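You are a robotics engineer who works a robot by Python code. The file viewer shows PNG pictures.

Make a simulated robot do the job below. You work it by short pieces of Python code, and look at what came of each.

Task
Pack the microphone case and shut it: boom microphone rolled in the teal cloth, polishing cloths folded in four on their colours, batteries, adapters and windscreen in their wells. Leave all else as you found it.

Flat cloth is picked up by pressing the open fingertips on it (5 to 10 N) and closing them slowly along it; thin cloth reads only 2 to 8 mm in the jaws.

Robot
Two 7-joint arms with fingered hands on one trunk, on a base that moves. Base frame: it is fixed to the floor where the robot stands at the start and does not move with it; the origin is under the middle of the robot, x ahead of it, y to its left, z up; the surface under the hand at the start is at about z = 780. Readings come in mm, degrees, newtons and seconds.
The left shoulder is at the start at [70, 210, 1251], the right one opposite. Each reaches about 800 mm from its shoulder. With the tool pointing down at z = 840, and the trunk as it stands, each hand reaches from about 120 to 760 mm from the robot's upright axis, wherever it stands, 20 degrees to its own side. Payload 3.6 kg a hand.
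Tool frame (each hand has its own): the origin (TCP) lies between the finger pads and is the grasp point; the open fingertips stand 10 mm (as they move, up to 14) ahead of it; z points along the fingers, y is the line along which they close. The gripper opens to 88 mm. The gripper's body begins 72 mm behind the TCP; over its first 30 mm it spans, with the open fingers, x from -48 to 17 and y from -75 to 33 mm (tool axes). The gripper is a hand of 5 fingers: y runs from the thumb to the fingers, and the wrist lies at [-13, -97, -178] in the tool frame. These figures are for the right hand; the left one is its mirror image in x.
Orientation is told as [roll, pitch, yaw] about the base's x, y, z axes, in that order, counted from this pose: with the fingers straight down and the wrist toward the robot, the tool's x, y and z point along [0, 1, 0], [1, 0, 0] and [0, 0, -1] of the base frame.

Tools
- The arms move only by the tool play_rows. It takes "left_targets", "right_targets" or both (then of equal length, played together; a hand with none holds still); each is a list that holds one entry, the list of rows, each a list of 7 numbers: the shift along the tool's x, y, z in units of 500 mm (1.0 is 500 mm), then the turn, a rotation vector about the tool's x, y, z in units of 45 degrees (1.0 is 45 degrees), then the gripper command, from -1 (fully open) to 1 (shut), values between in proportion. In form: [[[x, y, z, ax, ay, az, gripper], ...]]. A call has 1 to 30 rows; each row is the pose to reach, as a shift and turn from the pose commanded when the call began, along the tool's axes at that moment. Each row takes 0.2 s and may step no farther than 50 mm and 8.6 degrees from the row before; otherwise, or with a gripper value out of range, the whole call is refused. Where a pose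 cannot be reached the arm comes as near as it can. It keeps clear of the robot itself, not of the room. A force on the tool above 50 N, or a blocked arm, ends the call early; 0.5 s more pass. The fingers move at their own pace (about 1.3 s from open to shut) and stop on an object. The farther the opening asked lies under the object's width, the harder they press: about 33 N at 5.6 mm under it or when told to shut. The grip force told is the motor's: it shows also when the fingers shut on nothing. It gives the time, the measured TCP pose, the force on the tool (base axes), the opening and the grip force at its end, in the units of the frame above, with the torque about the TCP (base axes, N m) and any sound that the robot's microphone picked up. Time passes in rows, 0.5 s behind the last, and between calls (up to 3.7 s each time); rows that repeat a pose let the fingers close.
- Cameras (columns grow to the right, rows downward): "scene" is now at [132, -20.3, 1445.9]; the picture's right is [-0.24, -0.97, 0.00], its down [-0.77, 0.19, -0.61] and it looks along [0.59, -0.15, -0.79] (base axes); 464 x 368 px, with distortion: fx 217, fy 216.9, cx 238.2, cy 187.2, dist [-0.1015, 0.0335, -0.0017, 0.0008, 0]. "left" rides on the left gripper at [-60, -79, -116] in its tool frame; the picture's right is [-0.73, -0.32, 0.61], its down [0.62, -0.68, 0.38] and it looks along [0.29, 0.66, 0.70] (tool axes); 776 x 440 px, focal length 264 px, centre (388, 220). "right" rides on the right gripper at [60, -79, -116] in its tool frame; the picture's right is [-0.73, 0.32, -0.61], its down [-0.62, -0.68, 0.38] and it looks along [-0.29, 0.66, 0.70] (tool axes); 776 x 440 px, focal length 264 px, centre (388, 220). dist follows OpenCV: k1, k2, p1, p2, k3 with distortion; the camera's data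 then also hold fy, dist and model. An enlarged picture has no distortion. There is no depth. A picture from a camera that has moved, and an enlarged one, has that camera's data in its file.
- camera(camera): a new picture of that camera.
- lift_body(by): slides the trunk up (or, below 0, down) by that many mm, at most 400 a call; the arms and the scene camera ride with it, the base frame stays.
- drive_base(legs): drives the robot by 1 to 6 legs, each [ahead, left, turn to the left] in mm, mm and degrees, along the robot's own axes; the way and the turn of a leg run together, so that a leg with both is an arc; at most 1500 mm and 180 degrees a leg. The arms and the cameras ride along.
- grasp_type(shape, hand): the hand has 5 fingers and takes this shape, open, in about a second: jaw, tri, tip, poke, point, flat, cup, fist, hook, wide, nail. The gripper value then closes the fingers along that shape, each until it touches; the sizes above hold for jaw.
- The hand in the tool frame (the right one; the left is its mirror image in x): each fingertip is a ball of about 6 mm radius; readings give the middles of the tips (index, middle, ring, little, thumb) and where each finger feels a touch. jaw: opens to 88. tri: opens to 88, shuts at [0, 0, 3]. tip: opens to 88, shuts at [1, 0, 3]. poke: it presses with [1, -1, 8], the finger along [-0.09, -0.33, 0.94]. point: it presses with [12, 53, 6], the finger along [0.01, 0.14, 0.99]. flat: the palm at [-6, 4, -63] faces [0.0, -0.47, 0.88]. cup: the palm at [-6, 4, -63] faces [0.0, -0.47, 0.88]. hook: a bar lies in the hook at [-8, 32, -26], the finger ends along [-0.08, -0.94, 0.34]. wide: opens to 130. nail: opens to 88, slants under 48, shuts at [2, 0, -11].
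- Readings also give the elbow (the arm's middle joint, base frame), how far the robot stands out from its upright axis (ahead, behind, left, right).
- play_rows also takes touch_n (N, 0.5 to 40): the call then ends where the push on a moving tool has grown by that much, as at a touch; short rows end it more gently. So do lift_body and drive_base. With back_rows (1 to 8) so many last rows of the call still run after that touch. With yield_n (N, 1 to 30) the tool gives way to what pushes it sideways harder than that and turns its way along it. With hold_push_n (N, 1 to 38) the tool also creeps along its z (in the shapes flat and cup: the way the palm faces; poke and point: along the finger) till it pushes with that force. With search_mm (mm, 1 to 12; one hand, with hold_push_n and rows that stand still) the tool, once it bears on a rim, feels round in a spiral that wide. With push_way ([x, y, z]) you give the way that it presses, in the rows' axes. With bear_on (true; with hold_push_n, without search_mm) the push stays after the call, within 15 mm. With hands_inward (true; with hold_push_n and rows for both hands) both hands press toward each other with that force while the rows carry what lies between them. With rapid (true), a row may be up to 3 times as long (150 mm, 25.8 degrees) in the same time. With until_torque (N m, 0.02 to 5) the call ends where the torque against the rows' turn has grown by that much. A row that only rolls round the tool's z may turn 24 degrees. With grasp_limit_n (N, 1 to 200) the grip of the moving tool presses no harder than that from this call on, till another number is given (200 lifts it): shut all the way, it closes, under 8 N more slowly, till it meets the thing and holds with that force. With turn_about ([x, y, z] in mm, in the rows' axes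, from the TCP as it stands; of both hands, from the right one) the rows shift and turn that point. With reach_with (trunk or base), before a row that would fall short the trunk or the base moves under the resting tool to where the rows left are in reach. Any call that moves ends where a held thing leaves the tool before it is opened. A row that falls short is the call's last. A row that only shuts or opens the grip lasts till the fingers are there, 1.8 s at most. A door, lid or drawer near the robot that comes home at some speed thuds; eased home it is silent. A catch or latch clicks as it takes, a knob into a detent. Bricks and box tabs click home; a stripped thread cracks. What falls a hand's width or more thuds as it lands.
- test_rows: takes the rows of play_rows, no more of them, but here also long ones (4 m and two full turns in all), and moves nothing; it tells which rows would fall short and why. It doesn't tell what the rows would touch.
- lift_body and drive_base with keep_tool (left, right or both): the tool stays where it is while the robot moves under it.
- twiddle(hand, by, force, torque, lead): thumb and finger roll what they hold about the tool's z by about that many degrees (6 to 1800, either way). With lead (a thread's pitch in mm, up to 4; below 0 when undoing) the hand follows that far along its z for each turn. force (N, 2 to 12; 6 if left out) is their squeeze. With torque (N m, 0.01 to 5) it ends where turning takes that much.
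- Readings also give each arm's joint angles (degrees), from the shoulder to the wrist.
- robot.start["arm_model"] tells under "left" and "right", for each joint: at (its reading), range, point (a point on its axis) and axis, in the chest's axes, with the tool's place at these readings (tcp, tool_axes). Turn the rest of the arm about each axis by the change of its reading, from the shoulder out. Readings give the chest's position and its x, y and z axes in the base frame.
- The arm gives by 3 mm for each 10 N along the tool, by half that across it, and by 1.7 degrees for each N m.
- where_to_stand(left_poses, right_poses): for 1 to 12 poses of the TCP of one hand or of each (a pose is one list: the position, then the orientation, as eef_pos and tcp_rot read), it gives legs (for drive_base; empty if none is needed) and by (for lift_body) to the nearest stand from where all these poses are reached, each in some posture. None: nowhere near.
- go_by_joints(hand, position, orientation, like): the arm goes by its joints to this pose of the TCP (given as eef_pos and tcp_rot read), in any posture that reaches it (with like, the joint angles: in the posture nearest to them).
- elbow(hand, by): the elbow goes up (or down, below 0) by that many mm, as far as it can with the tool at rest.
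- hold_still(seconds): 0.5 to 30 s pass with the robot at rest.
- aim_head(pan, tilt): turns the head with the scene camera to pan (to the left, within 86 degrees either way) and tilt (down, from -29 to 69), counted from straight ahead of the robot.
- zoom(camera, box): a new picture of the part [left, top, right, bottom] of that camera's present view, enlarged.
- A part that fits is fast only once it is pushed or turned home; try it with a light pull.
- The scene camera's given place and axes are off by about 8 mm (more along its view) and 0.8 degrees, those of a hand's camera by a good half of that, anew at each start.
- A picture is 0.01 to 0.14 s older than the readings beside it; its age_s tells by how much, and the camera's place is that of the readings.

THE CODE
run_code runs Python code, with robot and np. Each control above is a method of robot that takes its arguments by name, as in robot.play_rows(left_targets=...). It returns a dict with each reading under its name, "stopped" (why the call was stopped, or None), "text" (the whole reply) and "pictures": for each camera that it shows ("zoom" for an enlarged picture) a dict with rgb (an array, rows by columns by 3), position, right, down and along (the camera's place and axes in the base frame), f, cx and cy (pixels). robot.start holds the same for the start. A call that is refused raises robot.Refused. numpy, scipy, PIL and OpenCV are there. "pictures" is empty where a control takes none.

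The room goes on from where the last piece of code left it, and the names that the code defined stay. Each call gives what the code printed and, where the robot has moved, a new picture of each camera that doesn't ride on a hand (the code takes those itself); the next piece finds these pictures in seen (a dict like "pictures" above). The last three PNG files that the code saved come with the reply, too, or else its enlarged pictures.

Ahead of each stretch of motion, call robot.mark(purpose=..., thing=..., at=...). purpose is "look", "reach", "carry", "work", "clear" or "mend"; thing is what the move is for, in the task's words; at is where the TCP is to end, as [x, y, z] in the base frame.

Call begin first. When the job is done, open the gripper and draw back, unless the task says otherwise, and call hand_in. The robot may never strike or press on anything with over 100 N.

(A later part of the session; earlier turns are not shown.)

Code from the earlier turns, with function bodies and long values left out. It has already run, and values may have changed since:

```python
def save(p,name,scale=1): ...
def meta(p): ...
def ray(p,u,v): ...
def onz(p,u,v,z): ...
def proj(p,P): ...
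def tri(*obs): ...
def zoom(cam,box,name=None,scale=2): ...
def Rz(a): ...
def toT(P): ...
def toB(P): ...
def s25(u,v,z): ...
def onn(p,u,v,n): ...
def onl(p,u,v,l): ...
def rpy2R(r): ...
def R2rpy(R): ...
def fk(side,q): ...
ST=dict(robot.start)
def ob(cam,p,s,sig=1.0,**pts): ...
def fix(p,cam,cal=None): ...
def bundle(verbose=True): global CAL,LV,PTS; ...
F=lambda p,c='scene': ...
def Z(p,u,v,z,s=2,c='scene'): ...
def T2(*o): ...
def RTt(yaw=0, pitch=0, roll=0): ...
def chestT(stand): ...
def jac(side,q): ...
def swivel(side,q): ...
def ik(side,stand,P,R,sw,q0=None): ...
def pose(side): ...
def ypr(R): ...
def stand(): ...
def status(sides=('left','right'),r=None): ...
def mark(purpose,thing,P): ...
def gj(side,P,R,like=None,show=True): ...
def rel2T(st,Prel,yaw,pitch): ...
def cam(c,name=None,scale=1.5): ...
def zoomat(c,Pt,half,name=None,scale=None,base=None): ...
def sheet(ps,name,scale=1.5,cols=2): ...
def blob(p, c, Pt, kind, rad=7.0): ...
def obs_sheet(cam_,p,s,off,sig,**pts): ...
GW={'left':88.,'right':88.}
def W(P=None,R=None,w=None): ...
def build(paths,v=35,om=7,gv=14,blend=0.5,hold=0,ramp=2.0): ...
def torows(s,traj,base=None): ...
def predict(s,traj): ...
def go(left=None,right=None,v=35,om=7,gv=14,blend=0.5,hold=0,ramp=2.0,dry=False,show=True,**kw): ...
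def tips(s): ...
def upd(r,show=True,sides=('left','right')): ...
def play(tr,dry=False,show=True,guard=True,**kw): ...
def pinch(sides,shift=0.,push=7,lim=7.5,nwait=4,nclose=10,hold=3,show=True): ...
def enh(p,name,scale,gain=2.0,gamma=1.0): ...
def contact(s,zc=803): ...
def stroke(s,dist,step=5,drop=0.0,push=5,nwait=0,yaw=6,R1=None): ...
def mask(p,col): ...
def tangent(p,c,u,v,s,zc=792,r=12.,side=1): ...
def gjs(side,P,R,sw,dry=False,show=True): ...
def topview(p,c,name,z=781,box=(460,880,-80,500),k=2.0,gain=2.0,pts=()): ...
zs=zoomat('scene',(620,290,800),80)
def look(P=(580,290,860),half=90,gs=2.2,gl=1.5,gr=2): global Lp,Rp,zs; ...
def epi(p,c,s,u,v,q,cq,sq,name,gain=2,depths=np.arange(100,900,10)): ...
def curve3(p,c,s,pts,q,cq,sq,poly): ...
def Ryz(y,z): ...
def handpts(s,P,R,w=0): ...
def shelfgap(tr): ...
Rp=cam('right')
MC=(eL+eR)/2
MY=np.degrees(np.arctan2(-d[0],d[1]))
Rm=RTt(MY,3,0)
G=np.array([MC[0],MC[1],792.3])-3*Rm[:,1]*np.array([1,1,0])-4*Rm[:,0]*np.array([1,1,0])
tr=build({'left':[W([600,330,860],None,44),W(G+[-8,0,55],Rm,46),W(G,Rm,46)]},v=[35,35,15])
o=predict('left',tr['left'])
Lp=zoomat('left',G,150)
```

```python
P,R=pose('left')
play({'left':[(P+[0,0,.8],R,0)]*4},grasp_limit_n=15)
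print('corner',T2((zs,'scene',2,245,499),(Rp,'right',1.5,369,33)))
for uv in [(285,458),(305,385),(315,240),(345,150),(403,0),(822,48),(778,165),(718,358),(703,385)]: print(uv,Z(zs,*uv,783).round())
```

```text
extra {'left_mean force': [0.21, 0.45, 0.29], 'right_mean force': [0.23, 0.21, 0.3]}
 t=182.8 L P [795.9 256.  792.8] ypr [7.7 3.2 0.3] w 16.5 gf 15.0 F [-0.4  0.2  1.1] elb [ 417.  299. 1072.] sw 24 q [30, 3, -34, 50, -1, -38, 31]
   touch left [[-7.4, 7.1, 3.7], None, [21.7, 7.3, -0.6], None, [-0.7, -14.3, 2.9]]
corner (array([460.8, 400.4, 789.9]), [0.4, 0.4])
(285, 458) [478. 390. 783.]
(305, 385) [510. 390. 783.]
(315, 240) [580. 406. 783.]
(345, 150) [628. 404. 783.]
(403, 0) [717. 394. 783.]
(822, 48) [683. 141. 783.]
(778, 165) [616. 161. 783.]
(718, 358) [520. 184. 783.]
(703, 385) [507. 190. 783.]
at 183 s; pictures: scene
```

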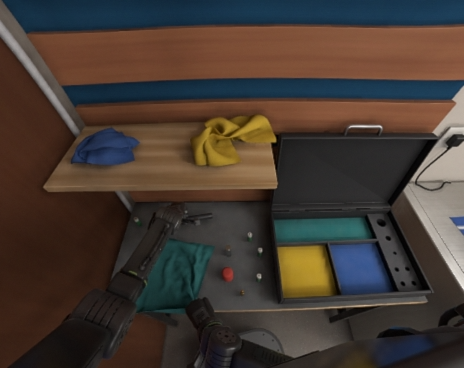

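```python
print(curve3(zs,'scene',2,[(247,499),(300,494),(370,477),(450,463),(540,454),(630,446)],Rp,'right',1.5,[(369,33),(385,42),(405,65),(440,112),(465,165),(500,240),(530,305),(555,365)]).round(1))
z2=zoomat('right',np.array([480,300,800.]),170);enh(z2,'a.png',1.5,1.8)
z3=zoomat('scene',np.array([500,290,790.]),55);enh(z3,'b.png',2,2.2)
```

```text
[[460.5 399.4 790.4   0.3]
 [460.7 370.  801.4   0.1]
 [466.9 337.7 804.4   0.3]
 [472.5 302.6 801.6   0. ]
 [476.3 261.6 798.    0.5]
 [479.5 220.  794.6   0.3]]
at 183 s; pictures: a.png, b.png
```

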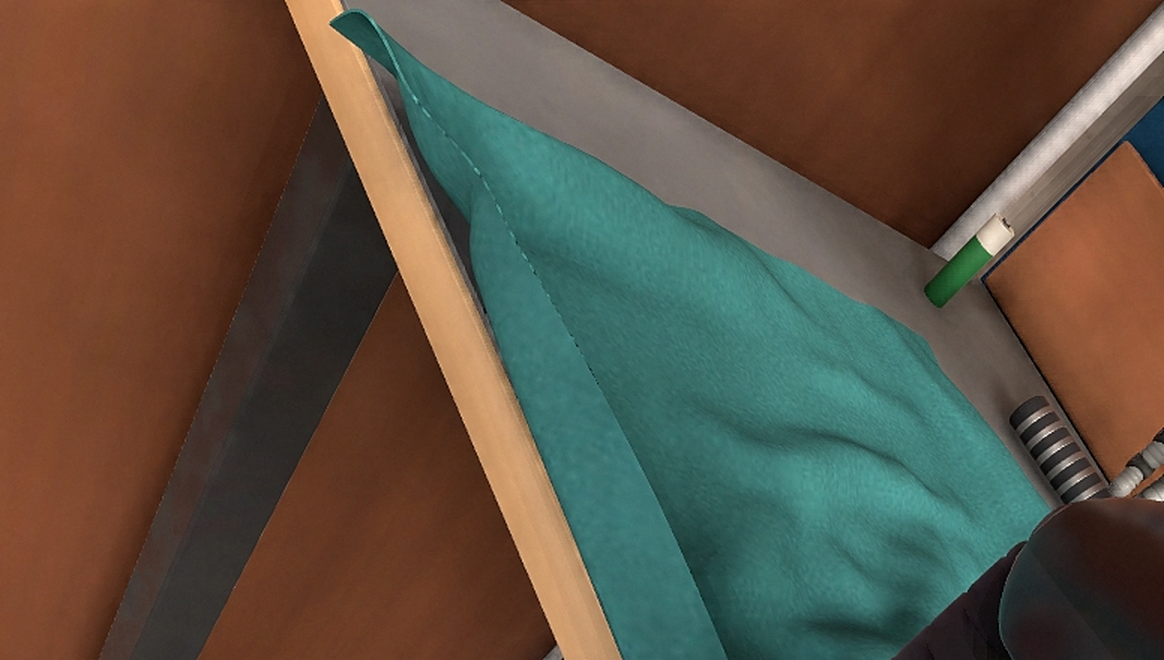

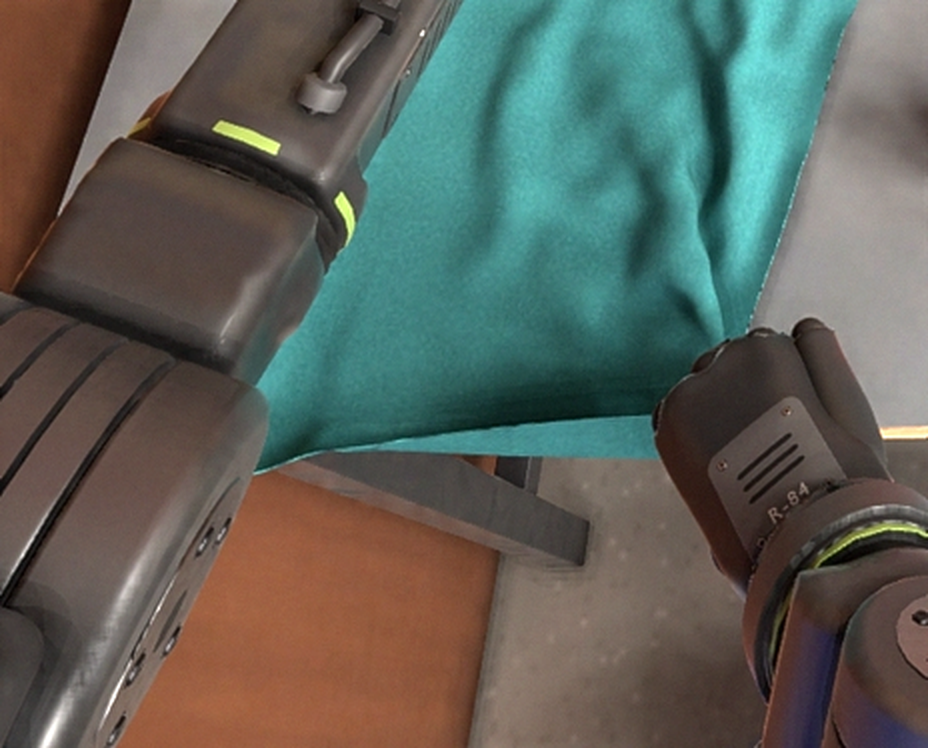

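```python
P,R=pose('left');Rp_=RTt(-5,3,0);PL=np.array([534.5,287.5,793.5])
mark('carry','boom microphone',PL)
tr=build({'left':[W(P+[-6,0,40]),W([600,283,835],RTt(-3,3,0)),W(PL+[0,0,14],Rp_)]},v=[14,30,16])
t=play(tr,dry=True)
if 'short' not in t['text']:
    play(tr); look(np.array([520,290,790.]),60)
```

```text
16 rows; reach ok
  left elbow l range 300.0 414.0 end elb [ 171.  414. 1069.] sw 48.0 maxerr 0.0 q [-15.  36. -31. 110.   3. -41.  29.]
Traceback (most recent call last):
  File "code90", line 6, in <module>
    play(tr); look(np.array([520,290,790.]),60)
    ~~~~^^^^
  File "code20", line 7, in play
    if o[:,1].max()>ELB: raise RuntimeError(f'left elbow would reach l={o[:,1].max():.0f}')
                         ^^^^^^^^^^^^^^^^^^^^^^^^^^^^^^^^^^^^^^^^^^^^^^^^^^^^^^^^^^^^^^^^^^
RuntimeError: left elbow would reach l=413
at 183 s; pictures: scene
```

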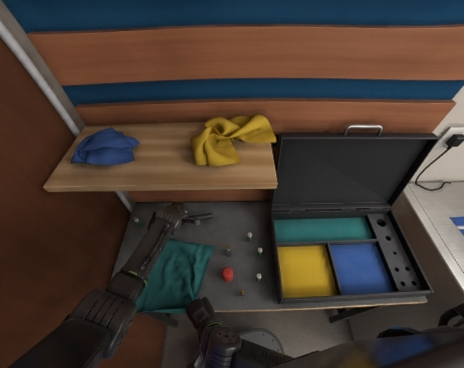

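```python
go(left=[W(P+[-15,0,70])],v=18,show=False)
gjs('left',PL+[0,0,60],Rp_,30,dry=True)
print(tips('left').round(),ST['left_gripper_width'] if 'left_gripper_width' in ST else '', ST.get('left_touch'))
```

```text
ik err 0.0 q [-23.  24. -15. 119.  11. -51.   8.] sw 30
   tcp [781. 256. 864.] elb [ 392.  330. 1061.]
   tcp [740. 258. 846.] elb [ 351.  335. 1044.]
   tcp [698. 262. 835.] elb [ 309.  339. 1033.]
   tcp [656. 268. 831.] elb [ 266.  343. 1029.]
   tcp [614. 276. 832.] elb [ 223.  348. 1031.]
   tcp [573. 282. 840.] elb [ 182.  352. 1039.]
   tcp [534. 288. 853.] elb [ 142.  357. 1053.]
[[793. 251. 859.]
 [795. 265. 860.]
 [789. 279. 862.]
 [787. 292. 872.]
 [765. 251. 858.]] 16.2 [[-6.5, 6.7, 4.0], None, [22.0, 7.0, -0.2], None, [-1.2, -13.9, 2.1]]
at 184 s; pictures: scene
```

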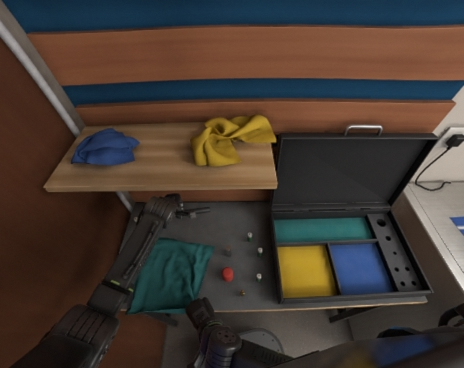

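```python
gjs('left',PL+[22,0,52],Rp_,30)
look(np.array([520,270,790.]),60)
```

```text
t=186.2 L P [556.1 289.  845.5] ypr [-5.1  3.  -0.2] w 16.1 gf 15.0 F [-0.2 -0.5 -1.7] elb [ 162.  364. 1048.] sw 31 q [-18, 25, -17, 115, 11, -50, 9]
   touch left [[-6.2, 6.2, 4.0], None, [21.7, 7.7, -0.2], None, [-1.2, -14.0, 2.3]]
at 186 s; pictures: scene, l.png, s.png, r.png
```

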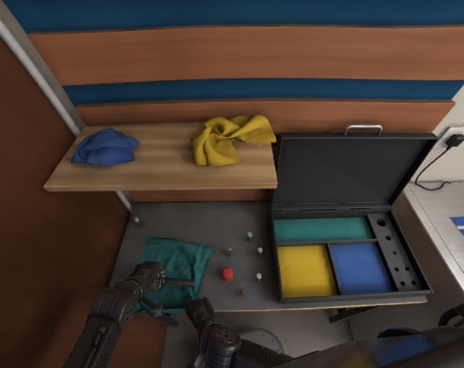

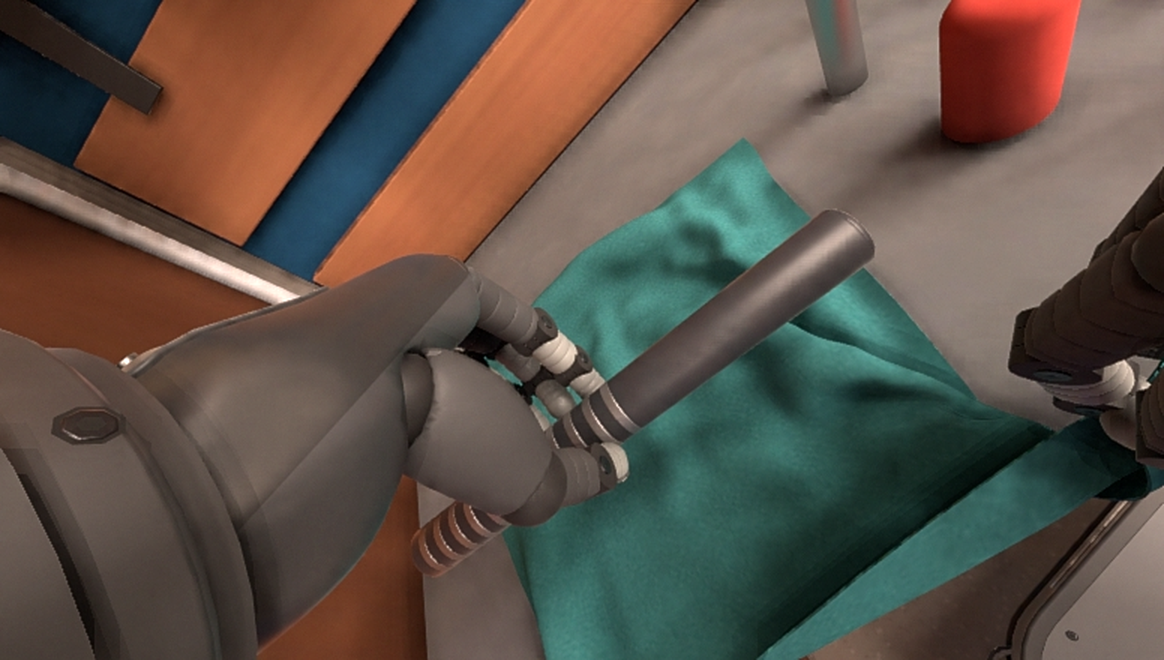

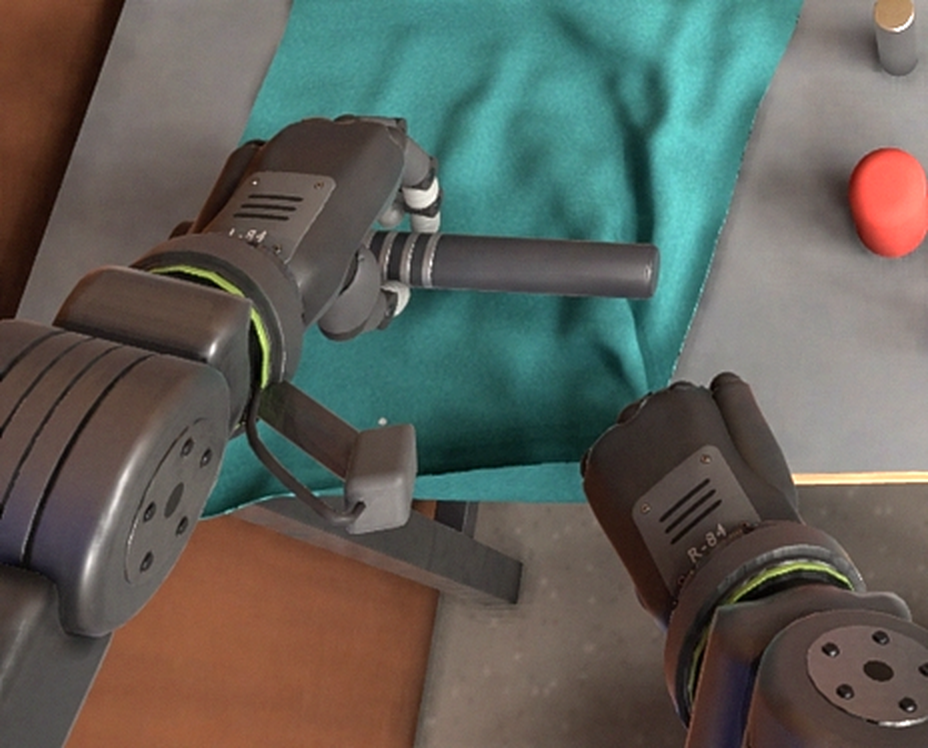

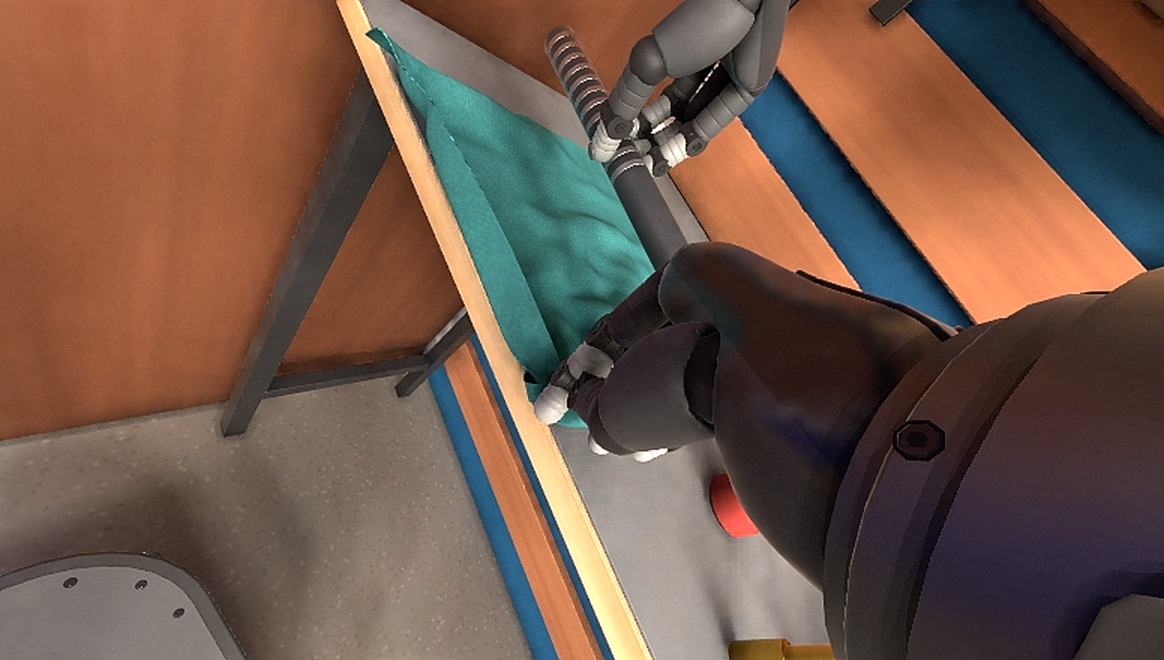

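```python
eR=T2((zs,'scene',2,652,270),(Lp,'left',1.5,850,234));print(eR)
eL=T2((Lp,'left',1.5,424,558),(Rp,'right',1.5,558,38));print(eL)
a=zoom('left',[616,220,776,360]);enh(a,'a.png',1.5,3)
print(a['rgb'].shape)
for uv in [(975,398),(1040,425),(920,330),(750,138),(540,640),(505,535)]: print(uv,Z(Lp,*uv,783,1.5,'left').round())
```

```text
(array([542.1, 188.7, 840.2]), [0.4, 0.4])
(array([555. , 389.7, 844.7]), [0.9, 0.9])
(440, 776, 3)
(975, 398) [502. 192. 783.]
(1040, 425) [488. 188. 783.]
(920, 330) [529. 184. 783.]
(750, 138) [676. 141. 783.]
(540, 640) [521. 394. 783.]
(505, 535) [576. 401. 783.]
at 186 s; pictures: a.png
```

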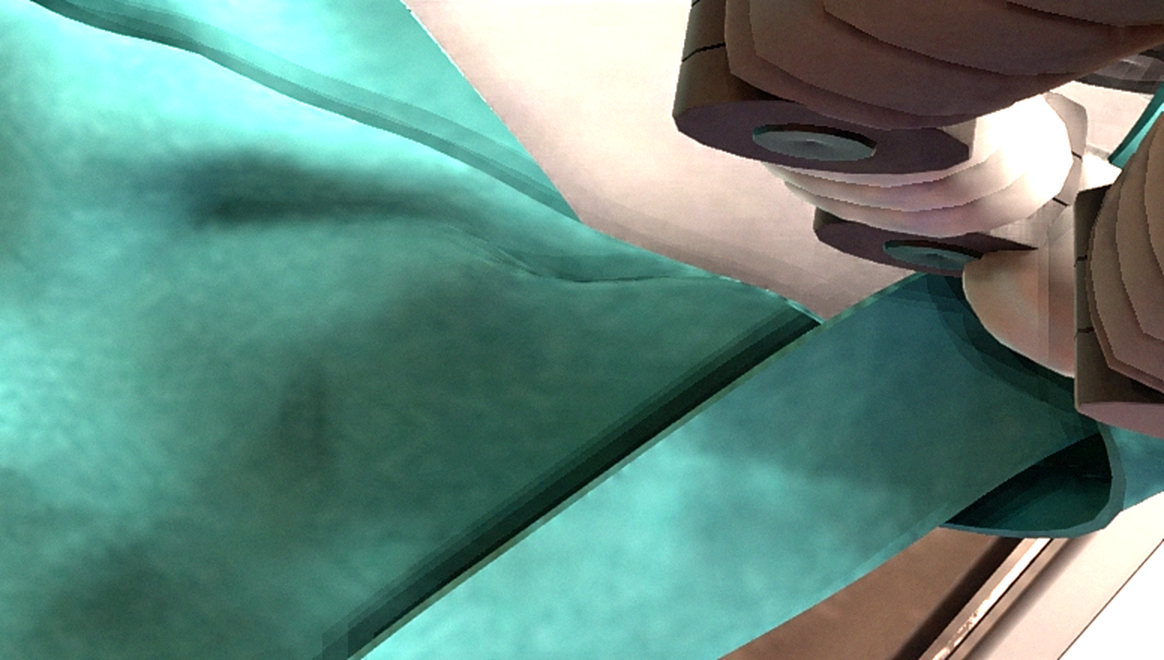

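```python
Rp_=RTt(-6.5,3,0.8);PL=np.array([535.5,288.5,793.0])
go(left=[W(PL+[4,0,28],Rp_),W(PL+[0,0,9])],v=14,show=False)
go(left=[W(PL+[0,0,-1])],v=3,touch_n=3.5)
look(np.array([520,270,790.]),60)
```

```text
STOPPED: stopped in row 6 (left hand): the force on the tool changed by as much as was asked; the commanded pose now lies on the row's line, as far along as the tool got
 t=189.8 L P [536.4 288.  794.4] ypr [-6.3  2.8  0.9] w 16.1 gf 15.3 F [-0.4  0.5 -0.2] elb [ 154.  353. 1049.] sw 32 q [-20, 24, -19, 106, 9, -40, 8]
   touch left [[-6.5, 8.0, 4.3], None, [22.7, 7.2, 0.0], None, [0.0, -14.1, 2.0]]
at 190 s; pictures: scene, l.png, s.png, r.png
```

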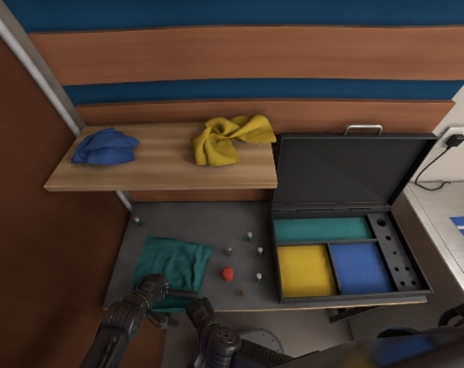

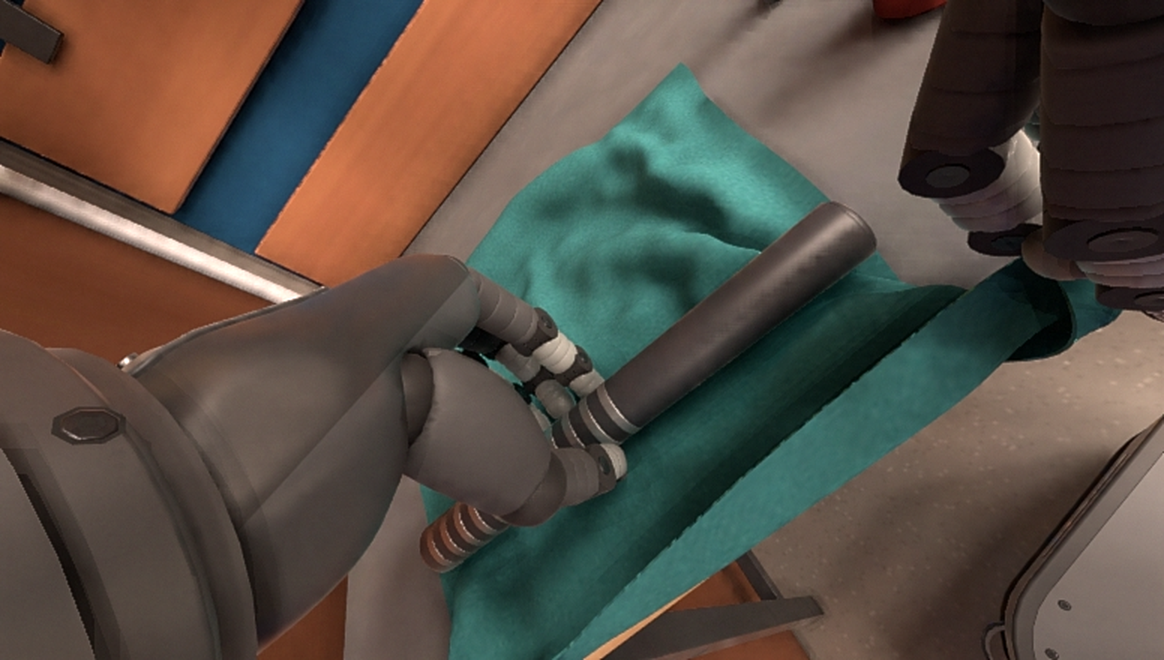

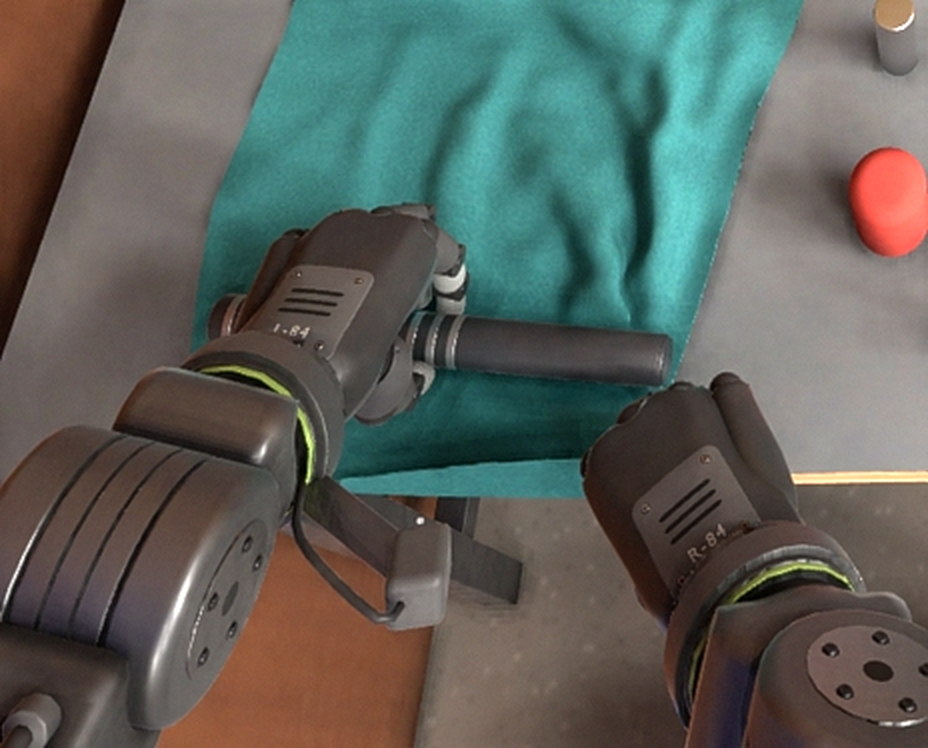

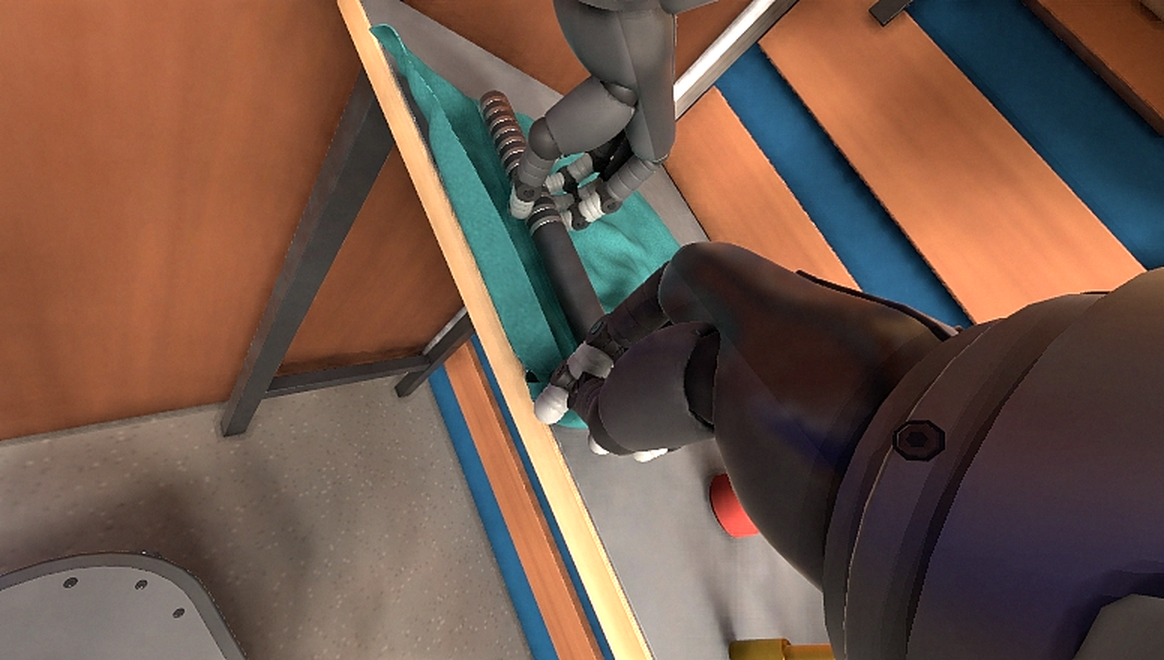

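```python
P,R=pose('left');GW['left']=16
mark('reach','teal cloth',[472,390,795])
play({'left':[(P+[0,0,.5],R,22),(P+[0,0,1.],R,29),(P+[0,0,1.5],R,36),(P+[0,0,2],R,36)]},show=False)
tr=build({'left':[W(P+[0,0,40],None,36),W([500,350,845],RTt(0,18,3),42),W([462,388,832],RTt(0,30,4),46)]},v=[16,28,22])
play(tr,dry=True);shelfgap(tr)
play(tr)
look(np.array([500,330,790.]),60)
```

```text
10 rows; reach ok
  left elbow l range 354.0 367.0 end elb [  53.  354. 1107.] sw 79.0 maxerr 0.0 q [-44.  26.   0. 105.   4.   8.  13.]
  left shelf gap 205 max l 449
 t=195.0 L P [462.5 387.8 828.9] ypr [ 0.2 30.3  3.9] w 44.3 gf 0.1 F [-0.4 -0.3  0. ] elb [  55.  351. 1107.] sw 79 q [-44, 26, 0, 104, 5, 8, 12]
at 195 s; pictures: scene, l.png, s.png, r.png
```

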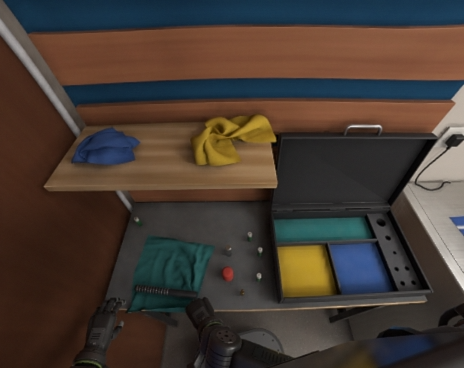

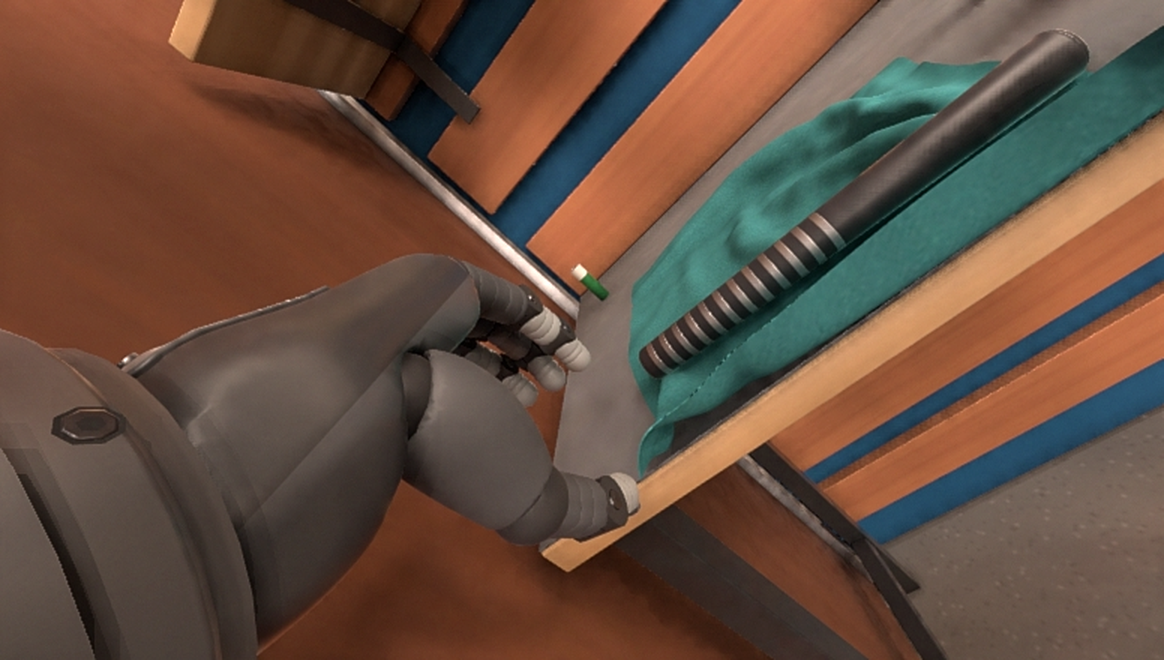

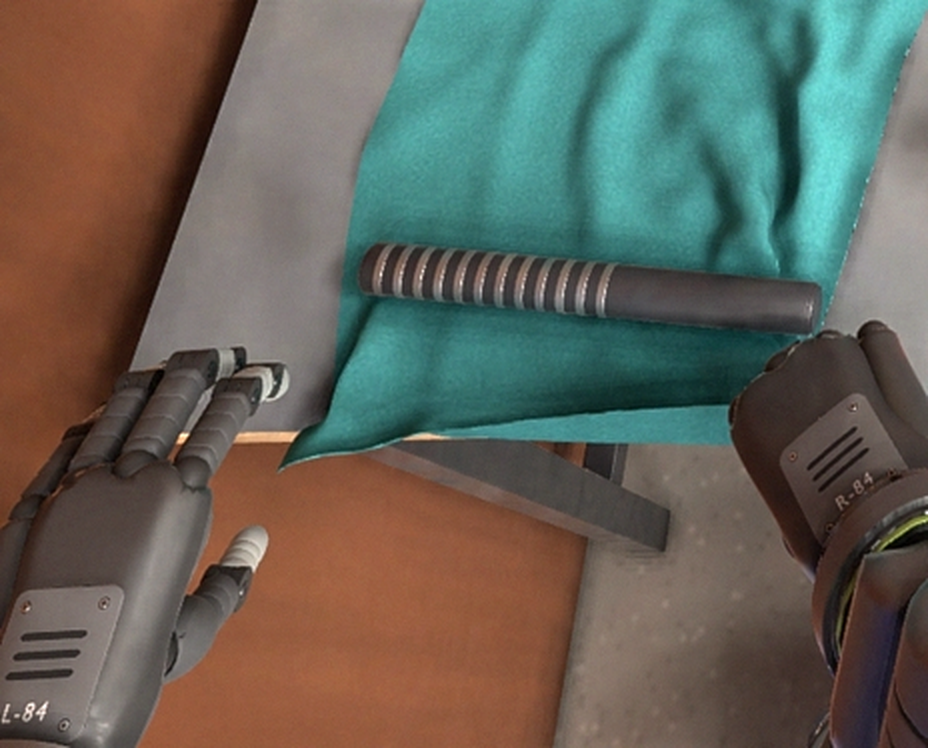

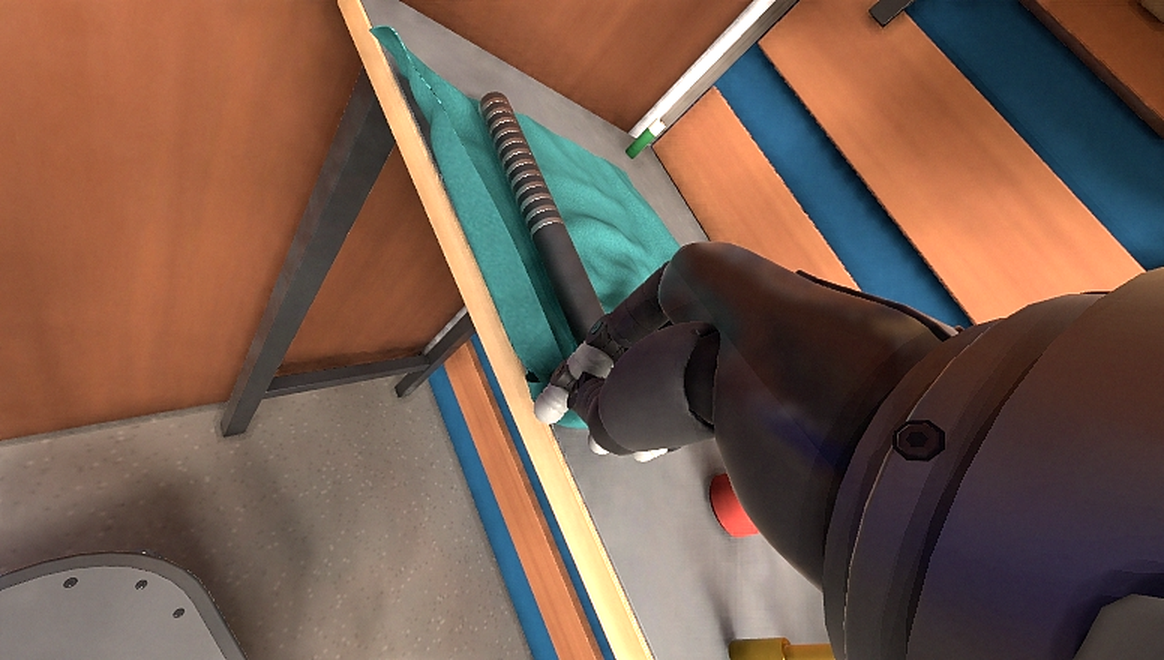

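```python
print('corner',T2((zs,'scene',2,279,470),(Rp,'right',1.5,371,31),(Lp,'left',1.5,641,479)))
ML=Z(zs,362,269,792.5);MR=Z(zs,819,308,792.5);print(ML.round(1),MR.round(1))
print(T2((zs,'scene',2,362,269),(Lp,'left',1.5,648,364)),T2((zs,'scene',2,819,308),(Lp,'left',1.5,1073,47)))
a=zoomat('left',np.array([478,385,790.]),60);enh(a,'a.png',1.5,1.8)
b=zoomat('right',np.array([478,385,790.]),60);enh(b,'b.png',1.5,1.8)
c=zoomat('scene',np.array([478,385,790.]),38);enh(c,'c.png',2,2.2)
```

```text
corner (array([460.7, 399.3, 791.5]), [1.4, 1.0, 0.5])
[534.9 388.6 792.5] [516.7 185.7 792.5]
(array([534.6, 386. , 793.9]), [1.7, 1.7]) (array([517.5, 186.5, 790.1]), [0.5, 0.5])
at 195 s; pictures: a.png, b.png, c.png
```

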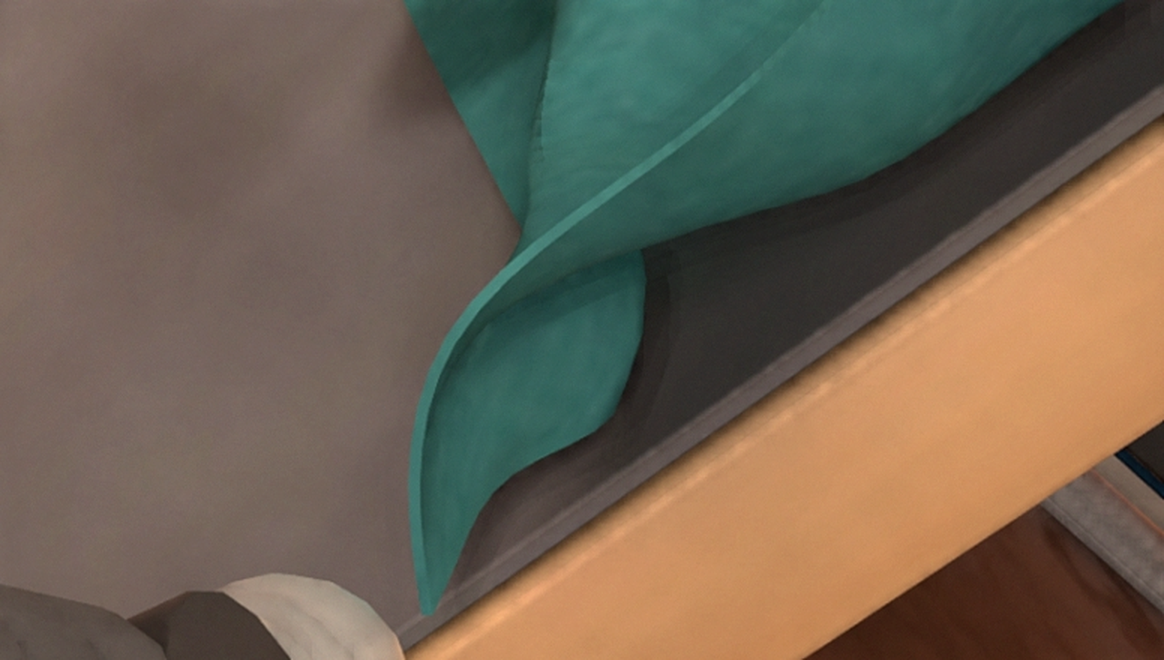

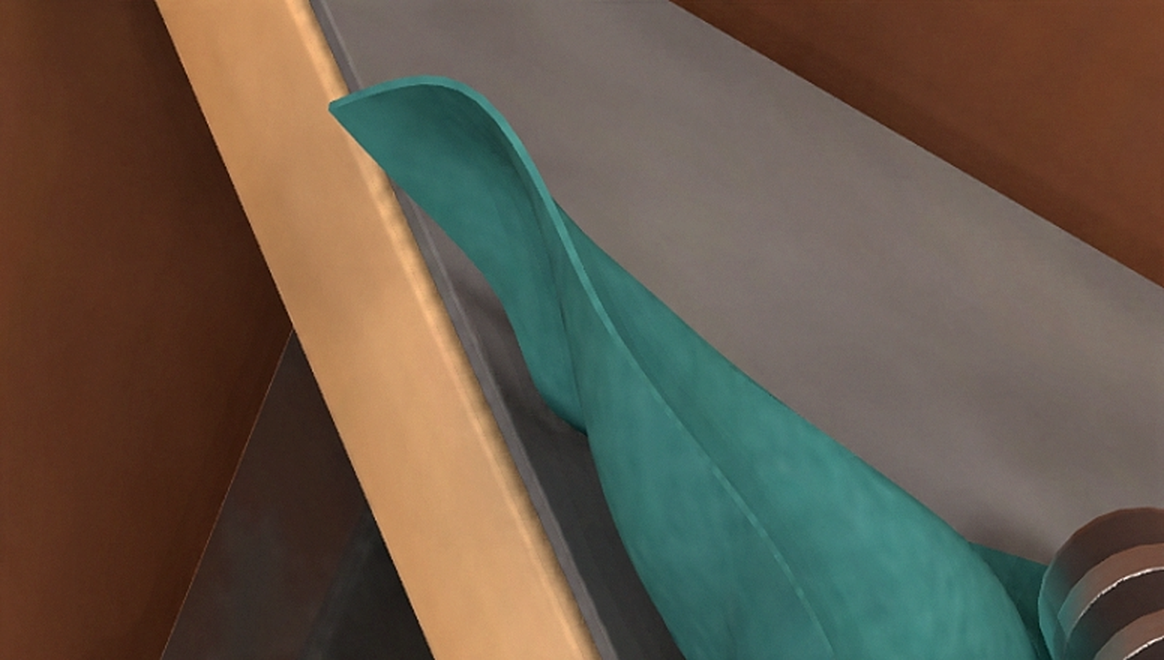

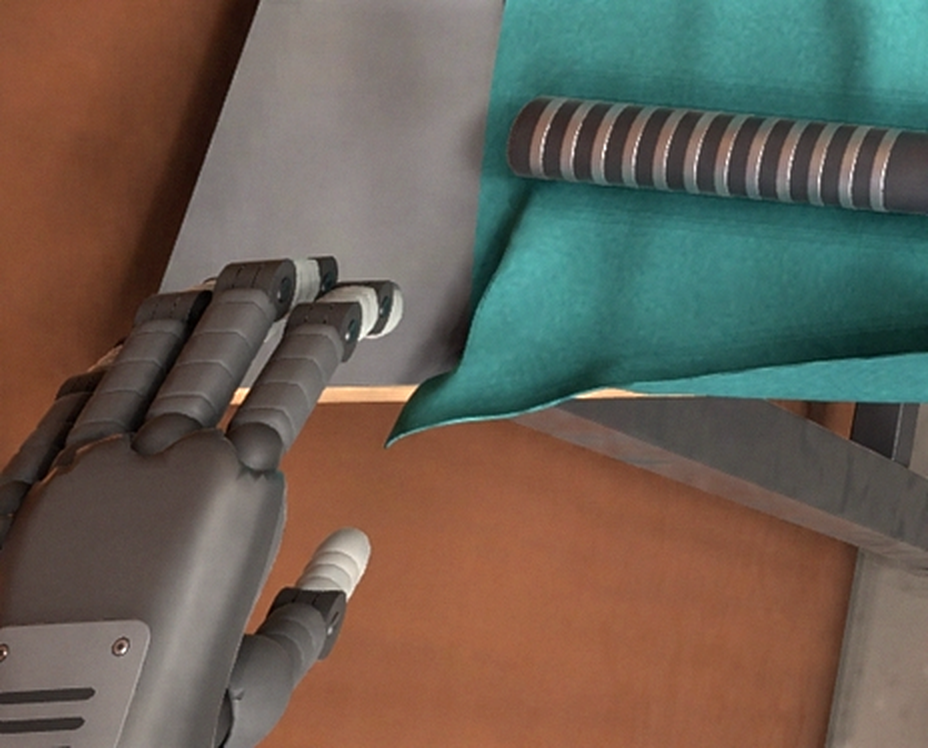

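```python
Rg=RTt(0,34,3)
go(left=[W([469.5,385.5,792.5],Rg,44)],v=12,show=False)
P,R=pose('left')
play({'left':[(P,R,30),(P,R,16),(P,R,0),(P,R,0),(P,R,0)]},grasp_limit_n=10)
print(tips('left').round(1))
a=zoomat('left',np.array([478,375,790.]),90);enh(a,'a.png',1.5,1.8)
b=zoomat('right',np.array([478,375,790.]),70);enh(b,'b.png',1.5,1.8)
c=zoomat('scene',np.array([478,375,790.]),38);enh(c,'c.png',2,2.2)
```

```text
extra {'left_mean force': [-0.05, 0.04, -0.11], 'right_mean force': [0.14, 0.1, 0.0]}
 t=200.0 L P [469.4 385.8 794. ] ypr [-0.2 34.   3. ] w 0.0 gf 10.2 F [ 7.2 13.4  8.5] elb [  79.  347. 1082.] sw 78 q [-37, 24, -4, 92, 4, 19, 12]
[[473.  380.7 792.6]
 [472.5 394.7 791.9]
 [468.1 408.6 794.5]
 [463.  420.1 804.2]
 [467.6 386.9 787.3]]
at 200 s; pictures: scene, a.png, b.png, c.png
```

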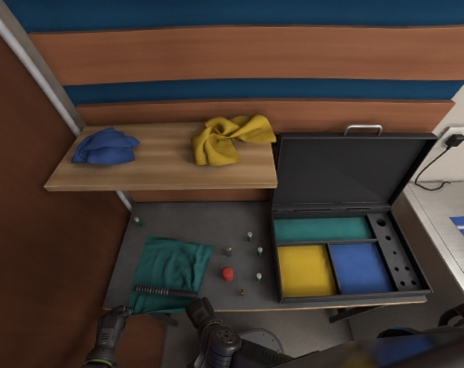

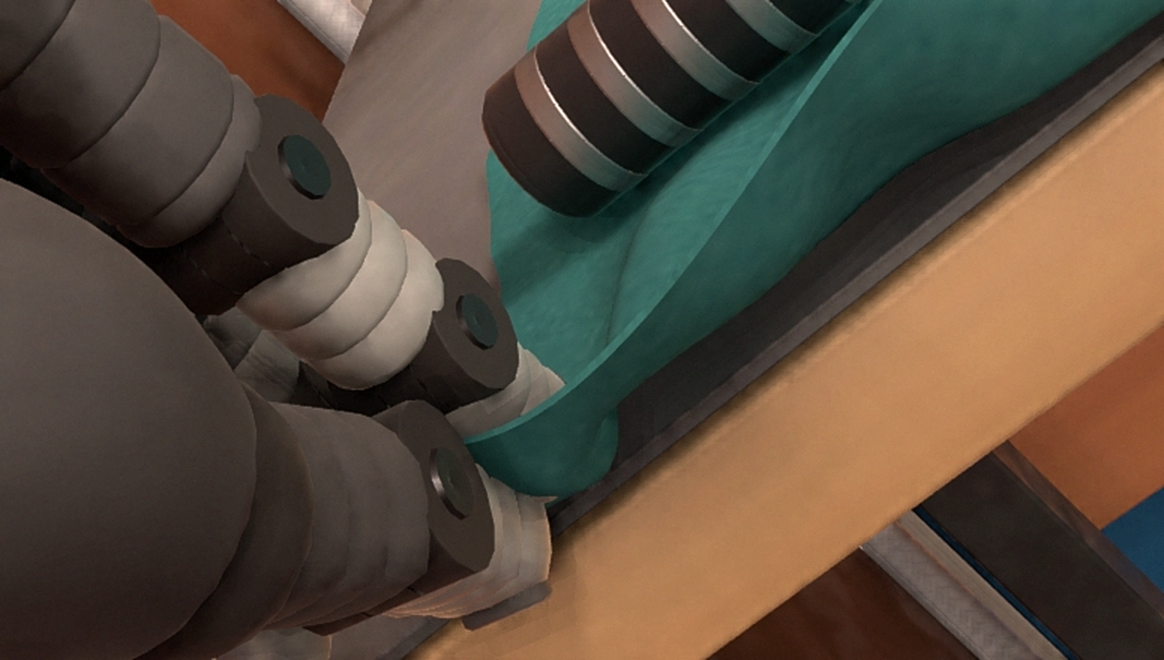

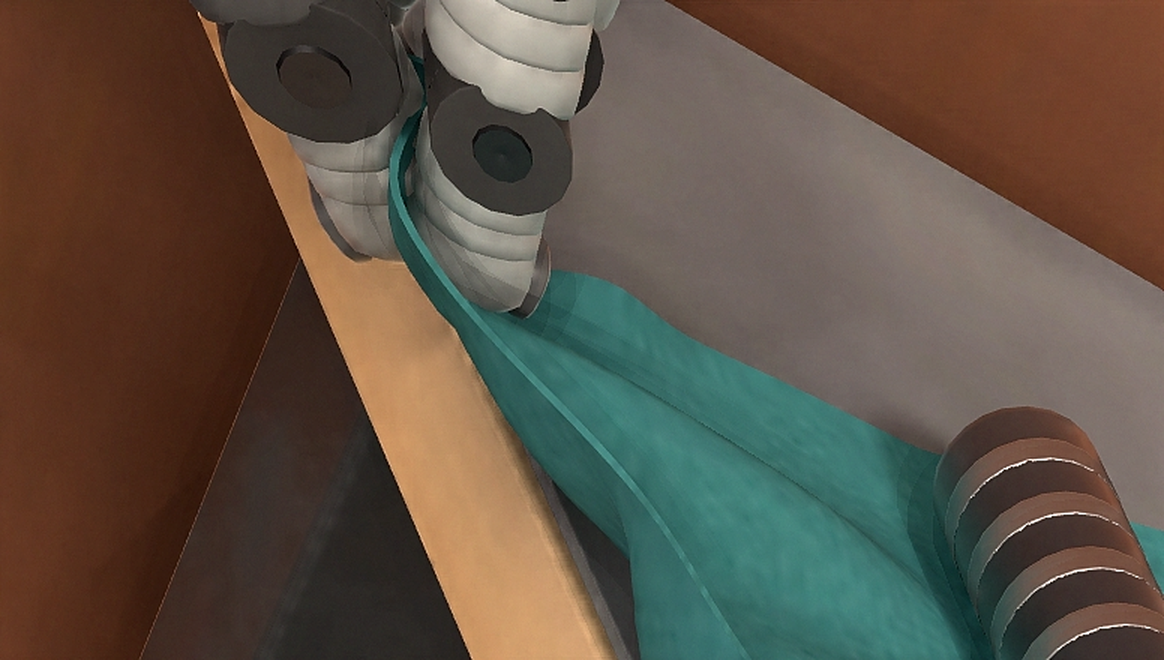

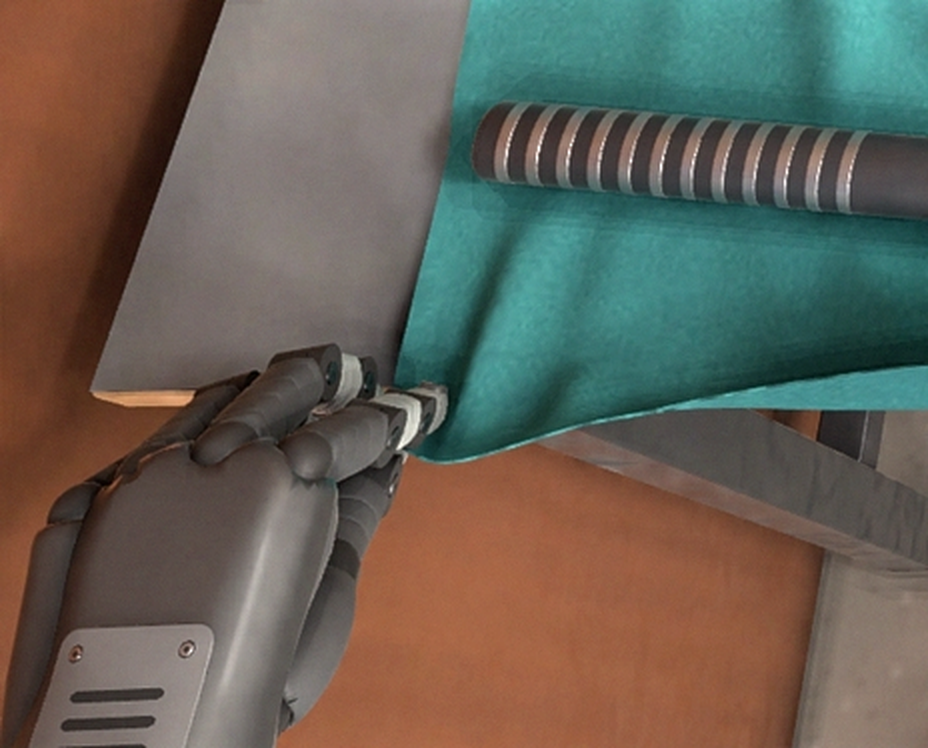

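```python
mark('work','boom microphone rolled in the teal cloth',[562,400,792])
tr=build({'left':[W([482,392,822],RTt(0,22,4)),W([514,396,838],RTt(-3,8,5))],
          'right':[W([476,174,824],RTt(38,8,0)),W([499,172,838],RTt(38,4,0))]},v=10,om=5,hold=2)
play(tr,dry=True);shelfgap(tr)
play(tr);look(np.array([520,290,800.]),60)
```

```text
11 rows; reach ok
  left elbow l range 351.0 429.0 end elb [ 122.  429. 1103.] sw 65.0 maxerr 0.0 q [-28.  40. -10. 112.  14. -31.  15.]
  right elbow l range -183.0 -177.0 end elb [ 314. -177. 1021.] sw -5.0 maxerr 0.0 q [ -10.    8.  -55.  106.  154.   59. -144.]
  left shelf gap 225 max l 460
  right shelf gap 209 max l 222
Traceback (most recent call last):
  File "code98", line 5, in <module>
    play(tr);look(np.array([520,290,800.]),60)
    ~~~~^^^^
  File "code20", line 7, in play
    if o[:,1].max()>ELB: raise RuntimeError(f'left elbow would reach l={o[:,1].max():.0f}')
                         ^^^^^^^^^^^^^^^^^^^^^^^^^^^^^^^^^^^^^^^^^^^^^^^^^^^^^^^^^^^^^^^^^^
RuntimeError: left elbow would reach l=430
at 200 s; pictures: scene
```

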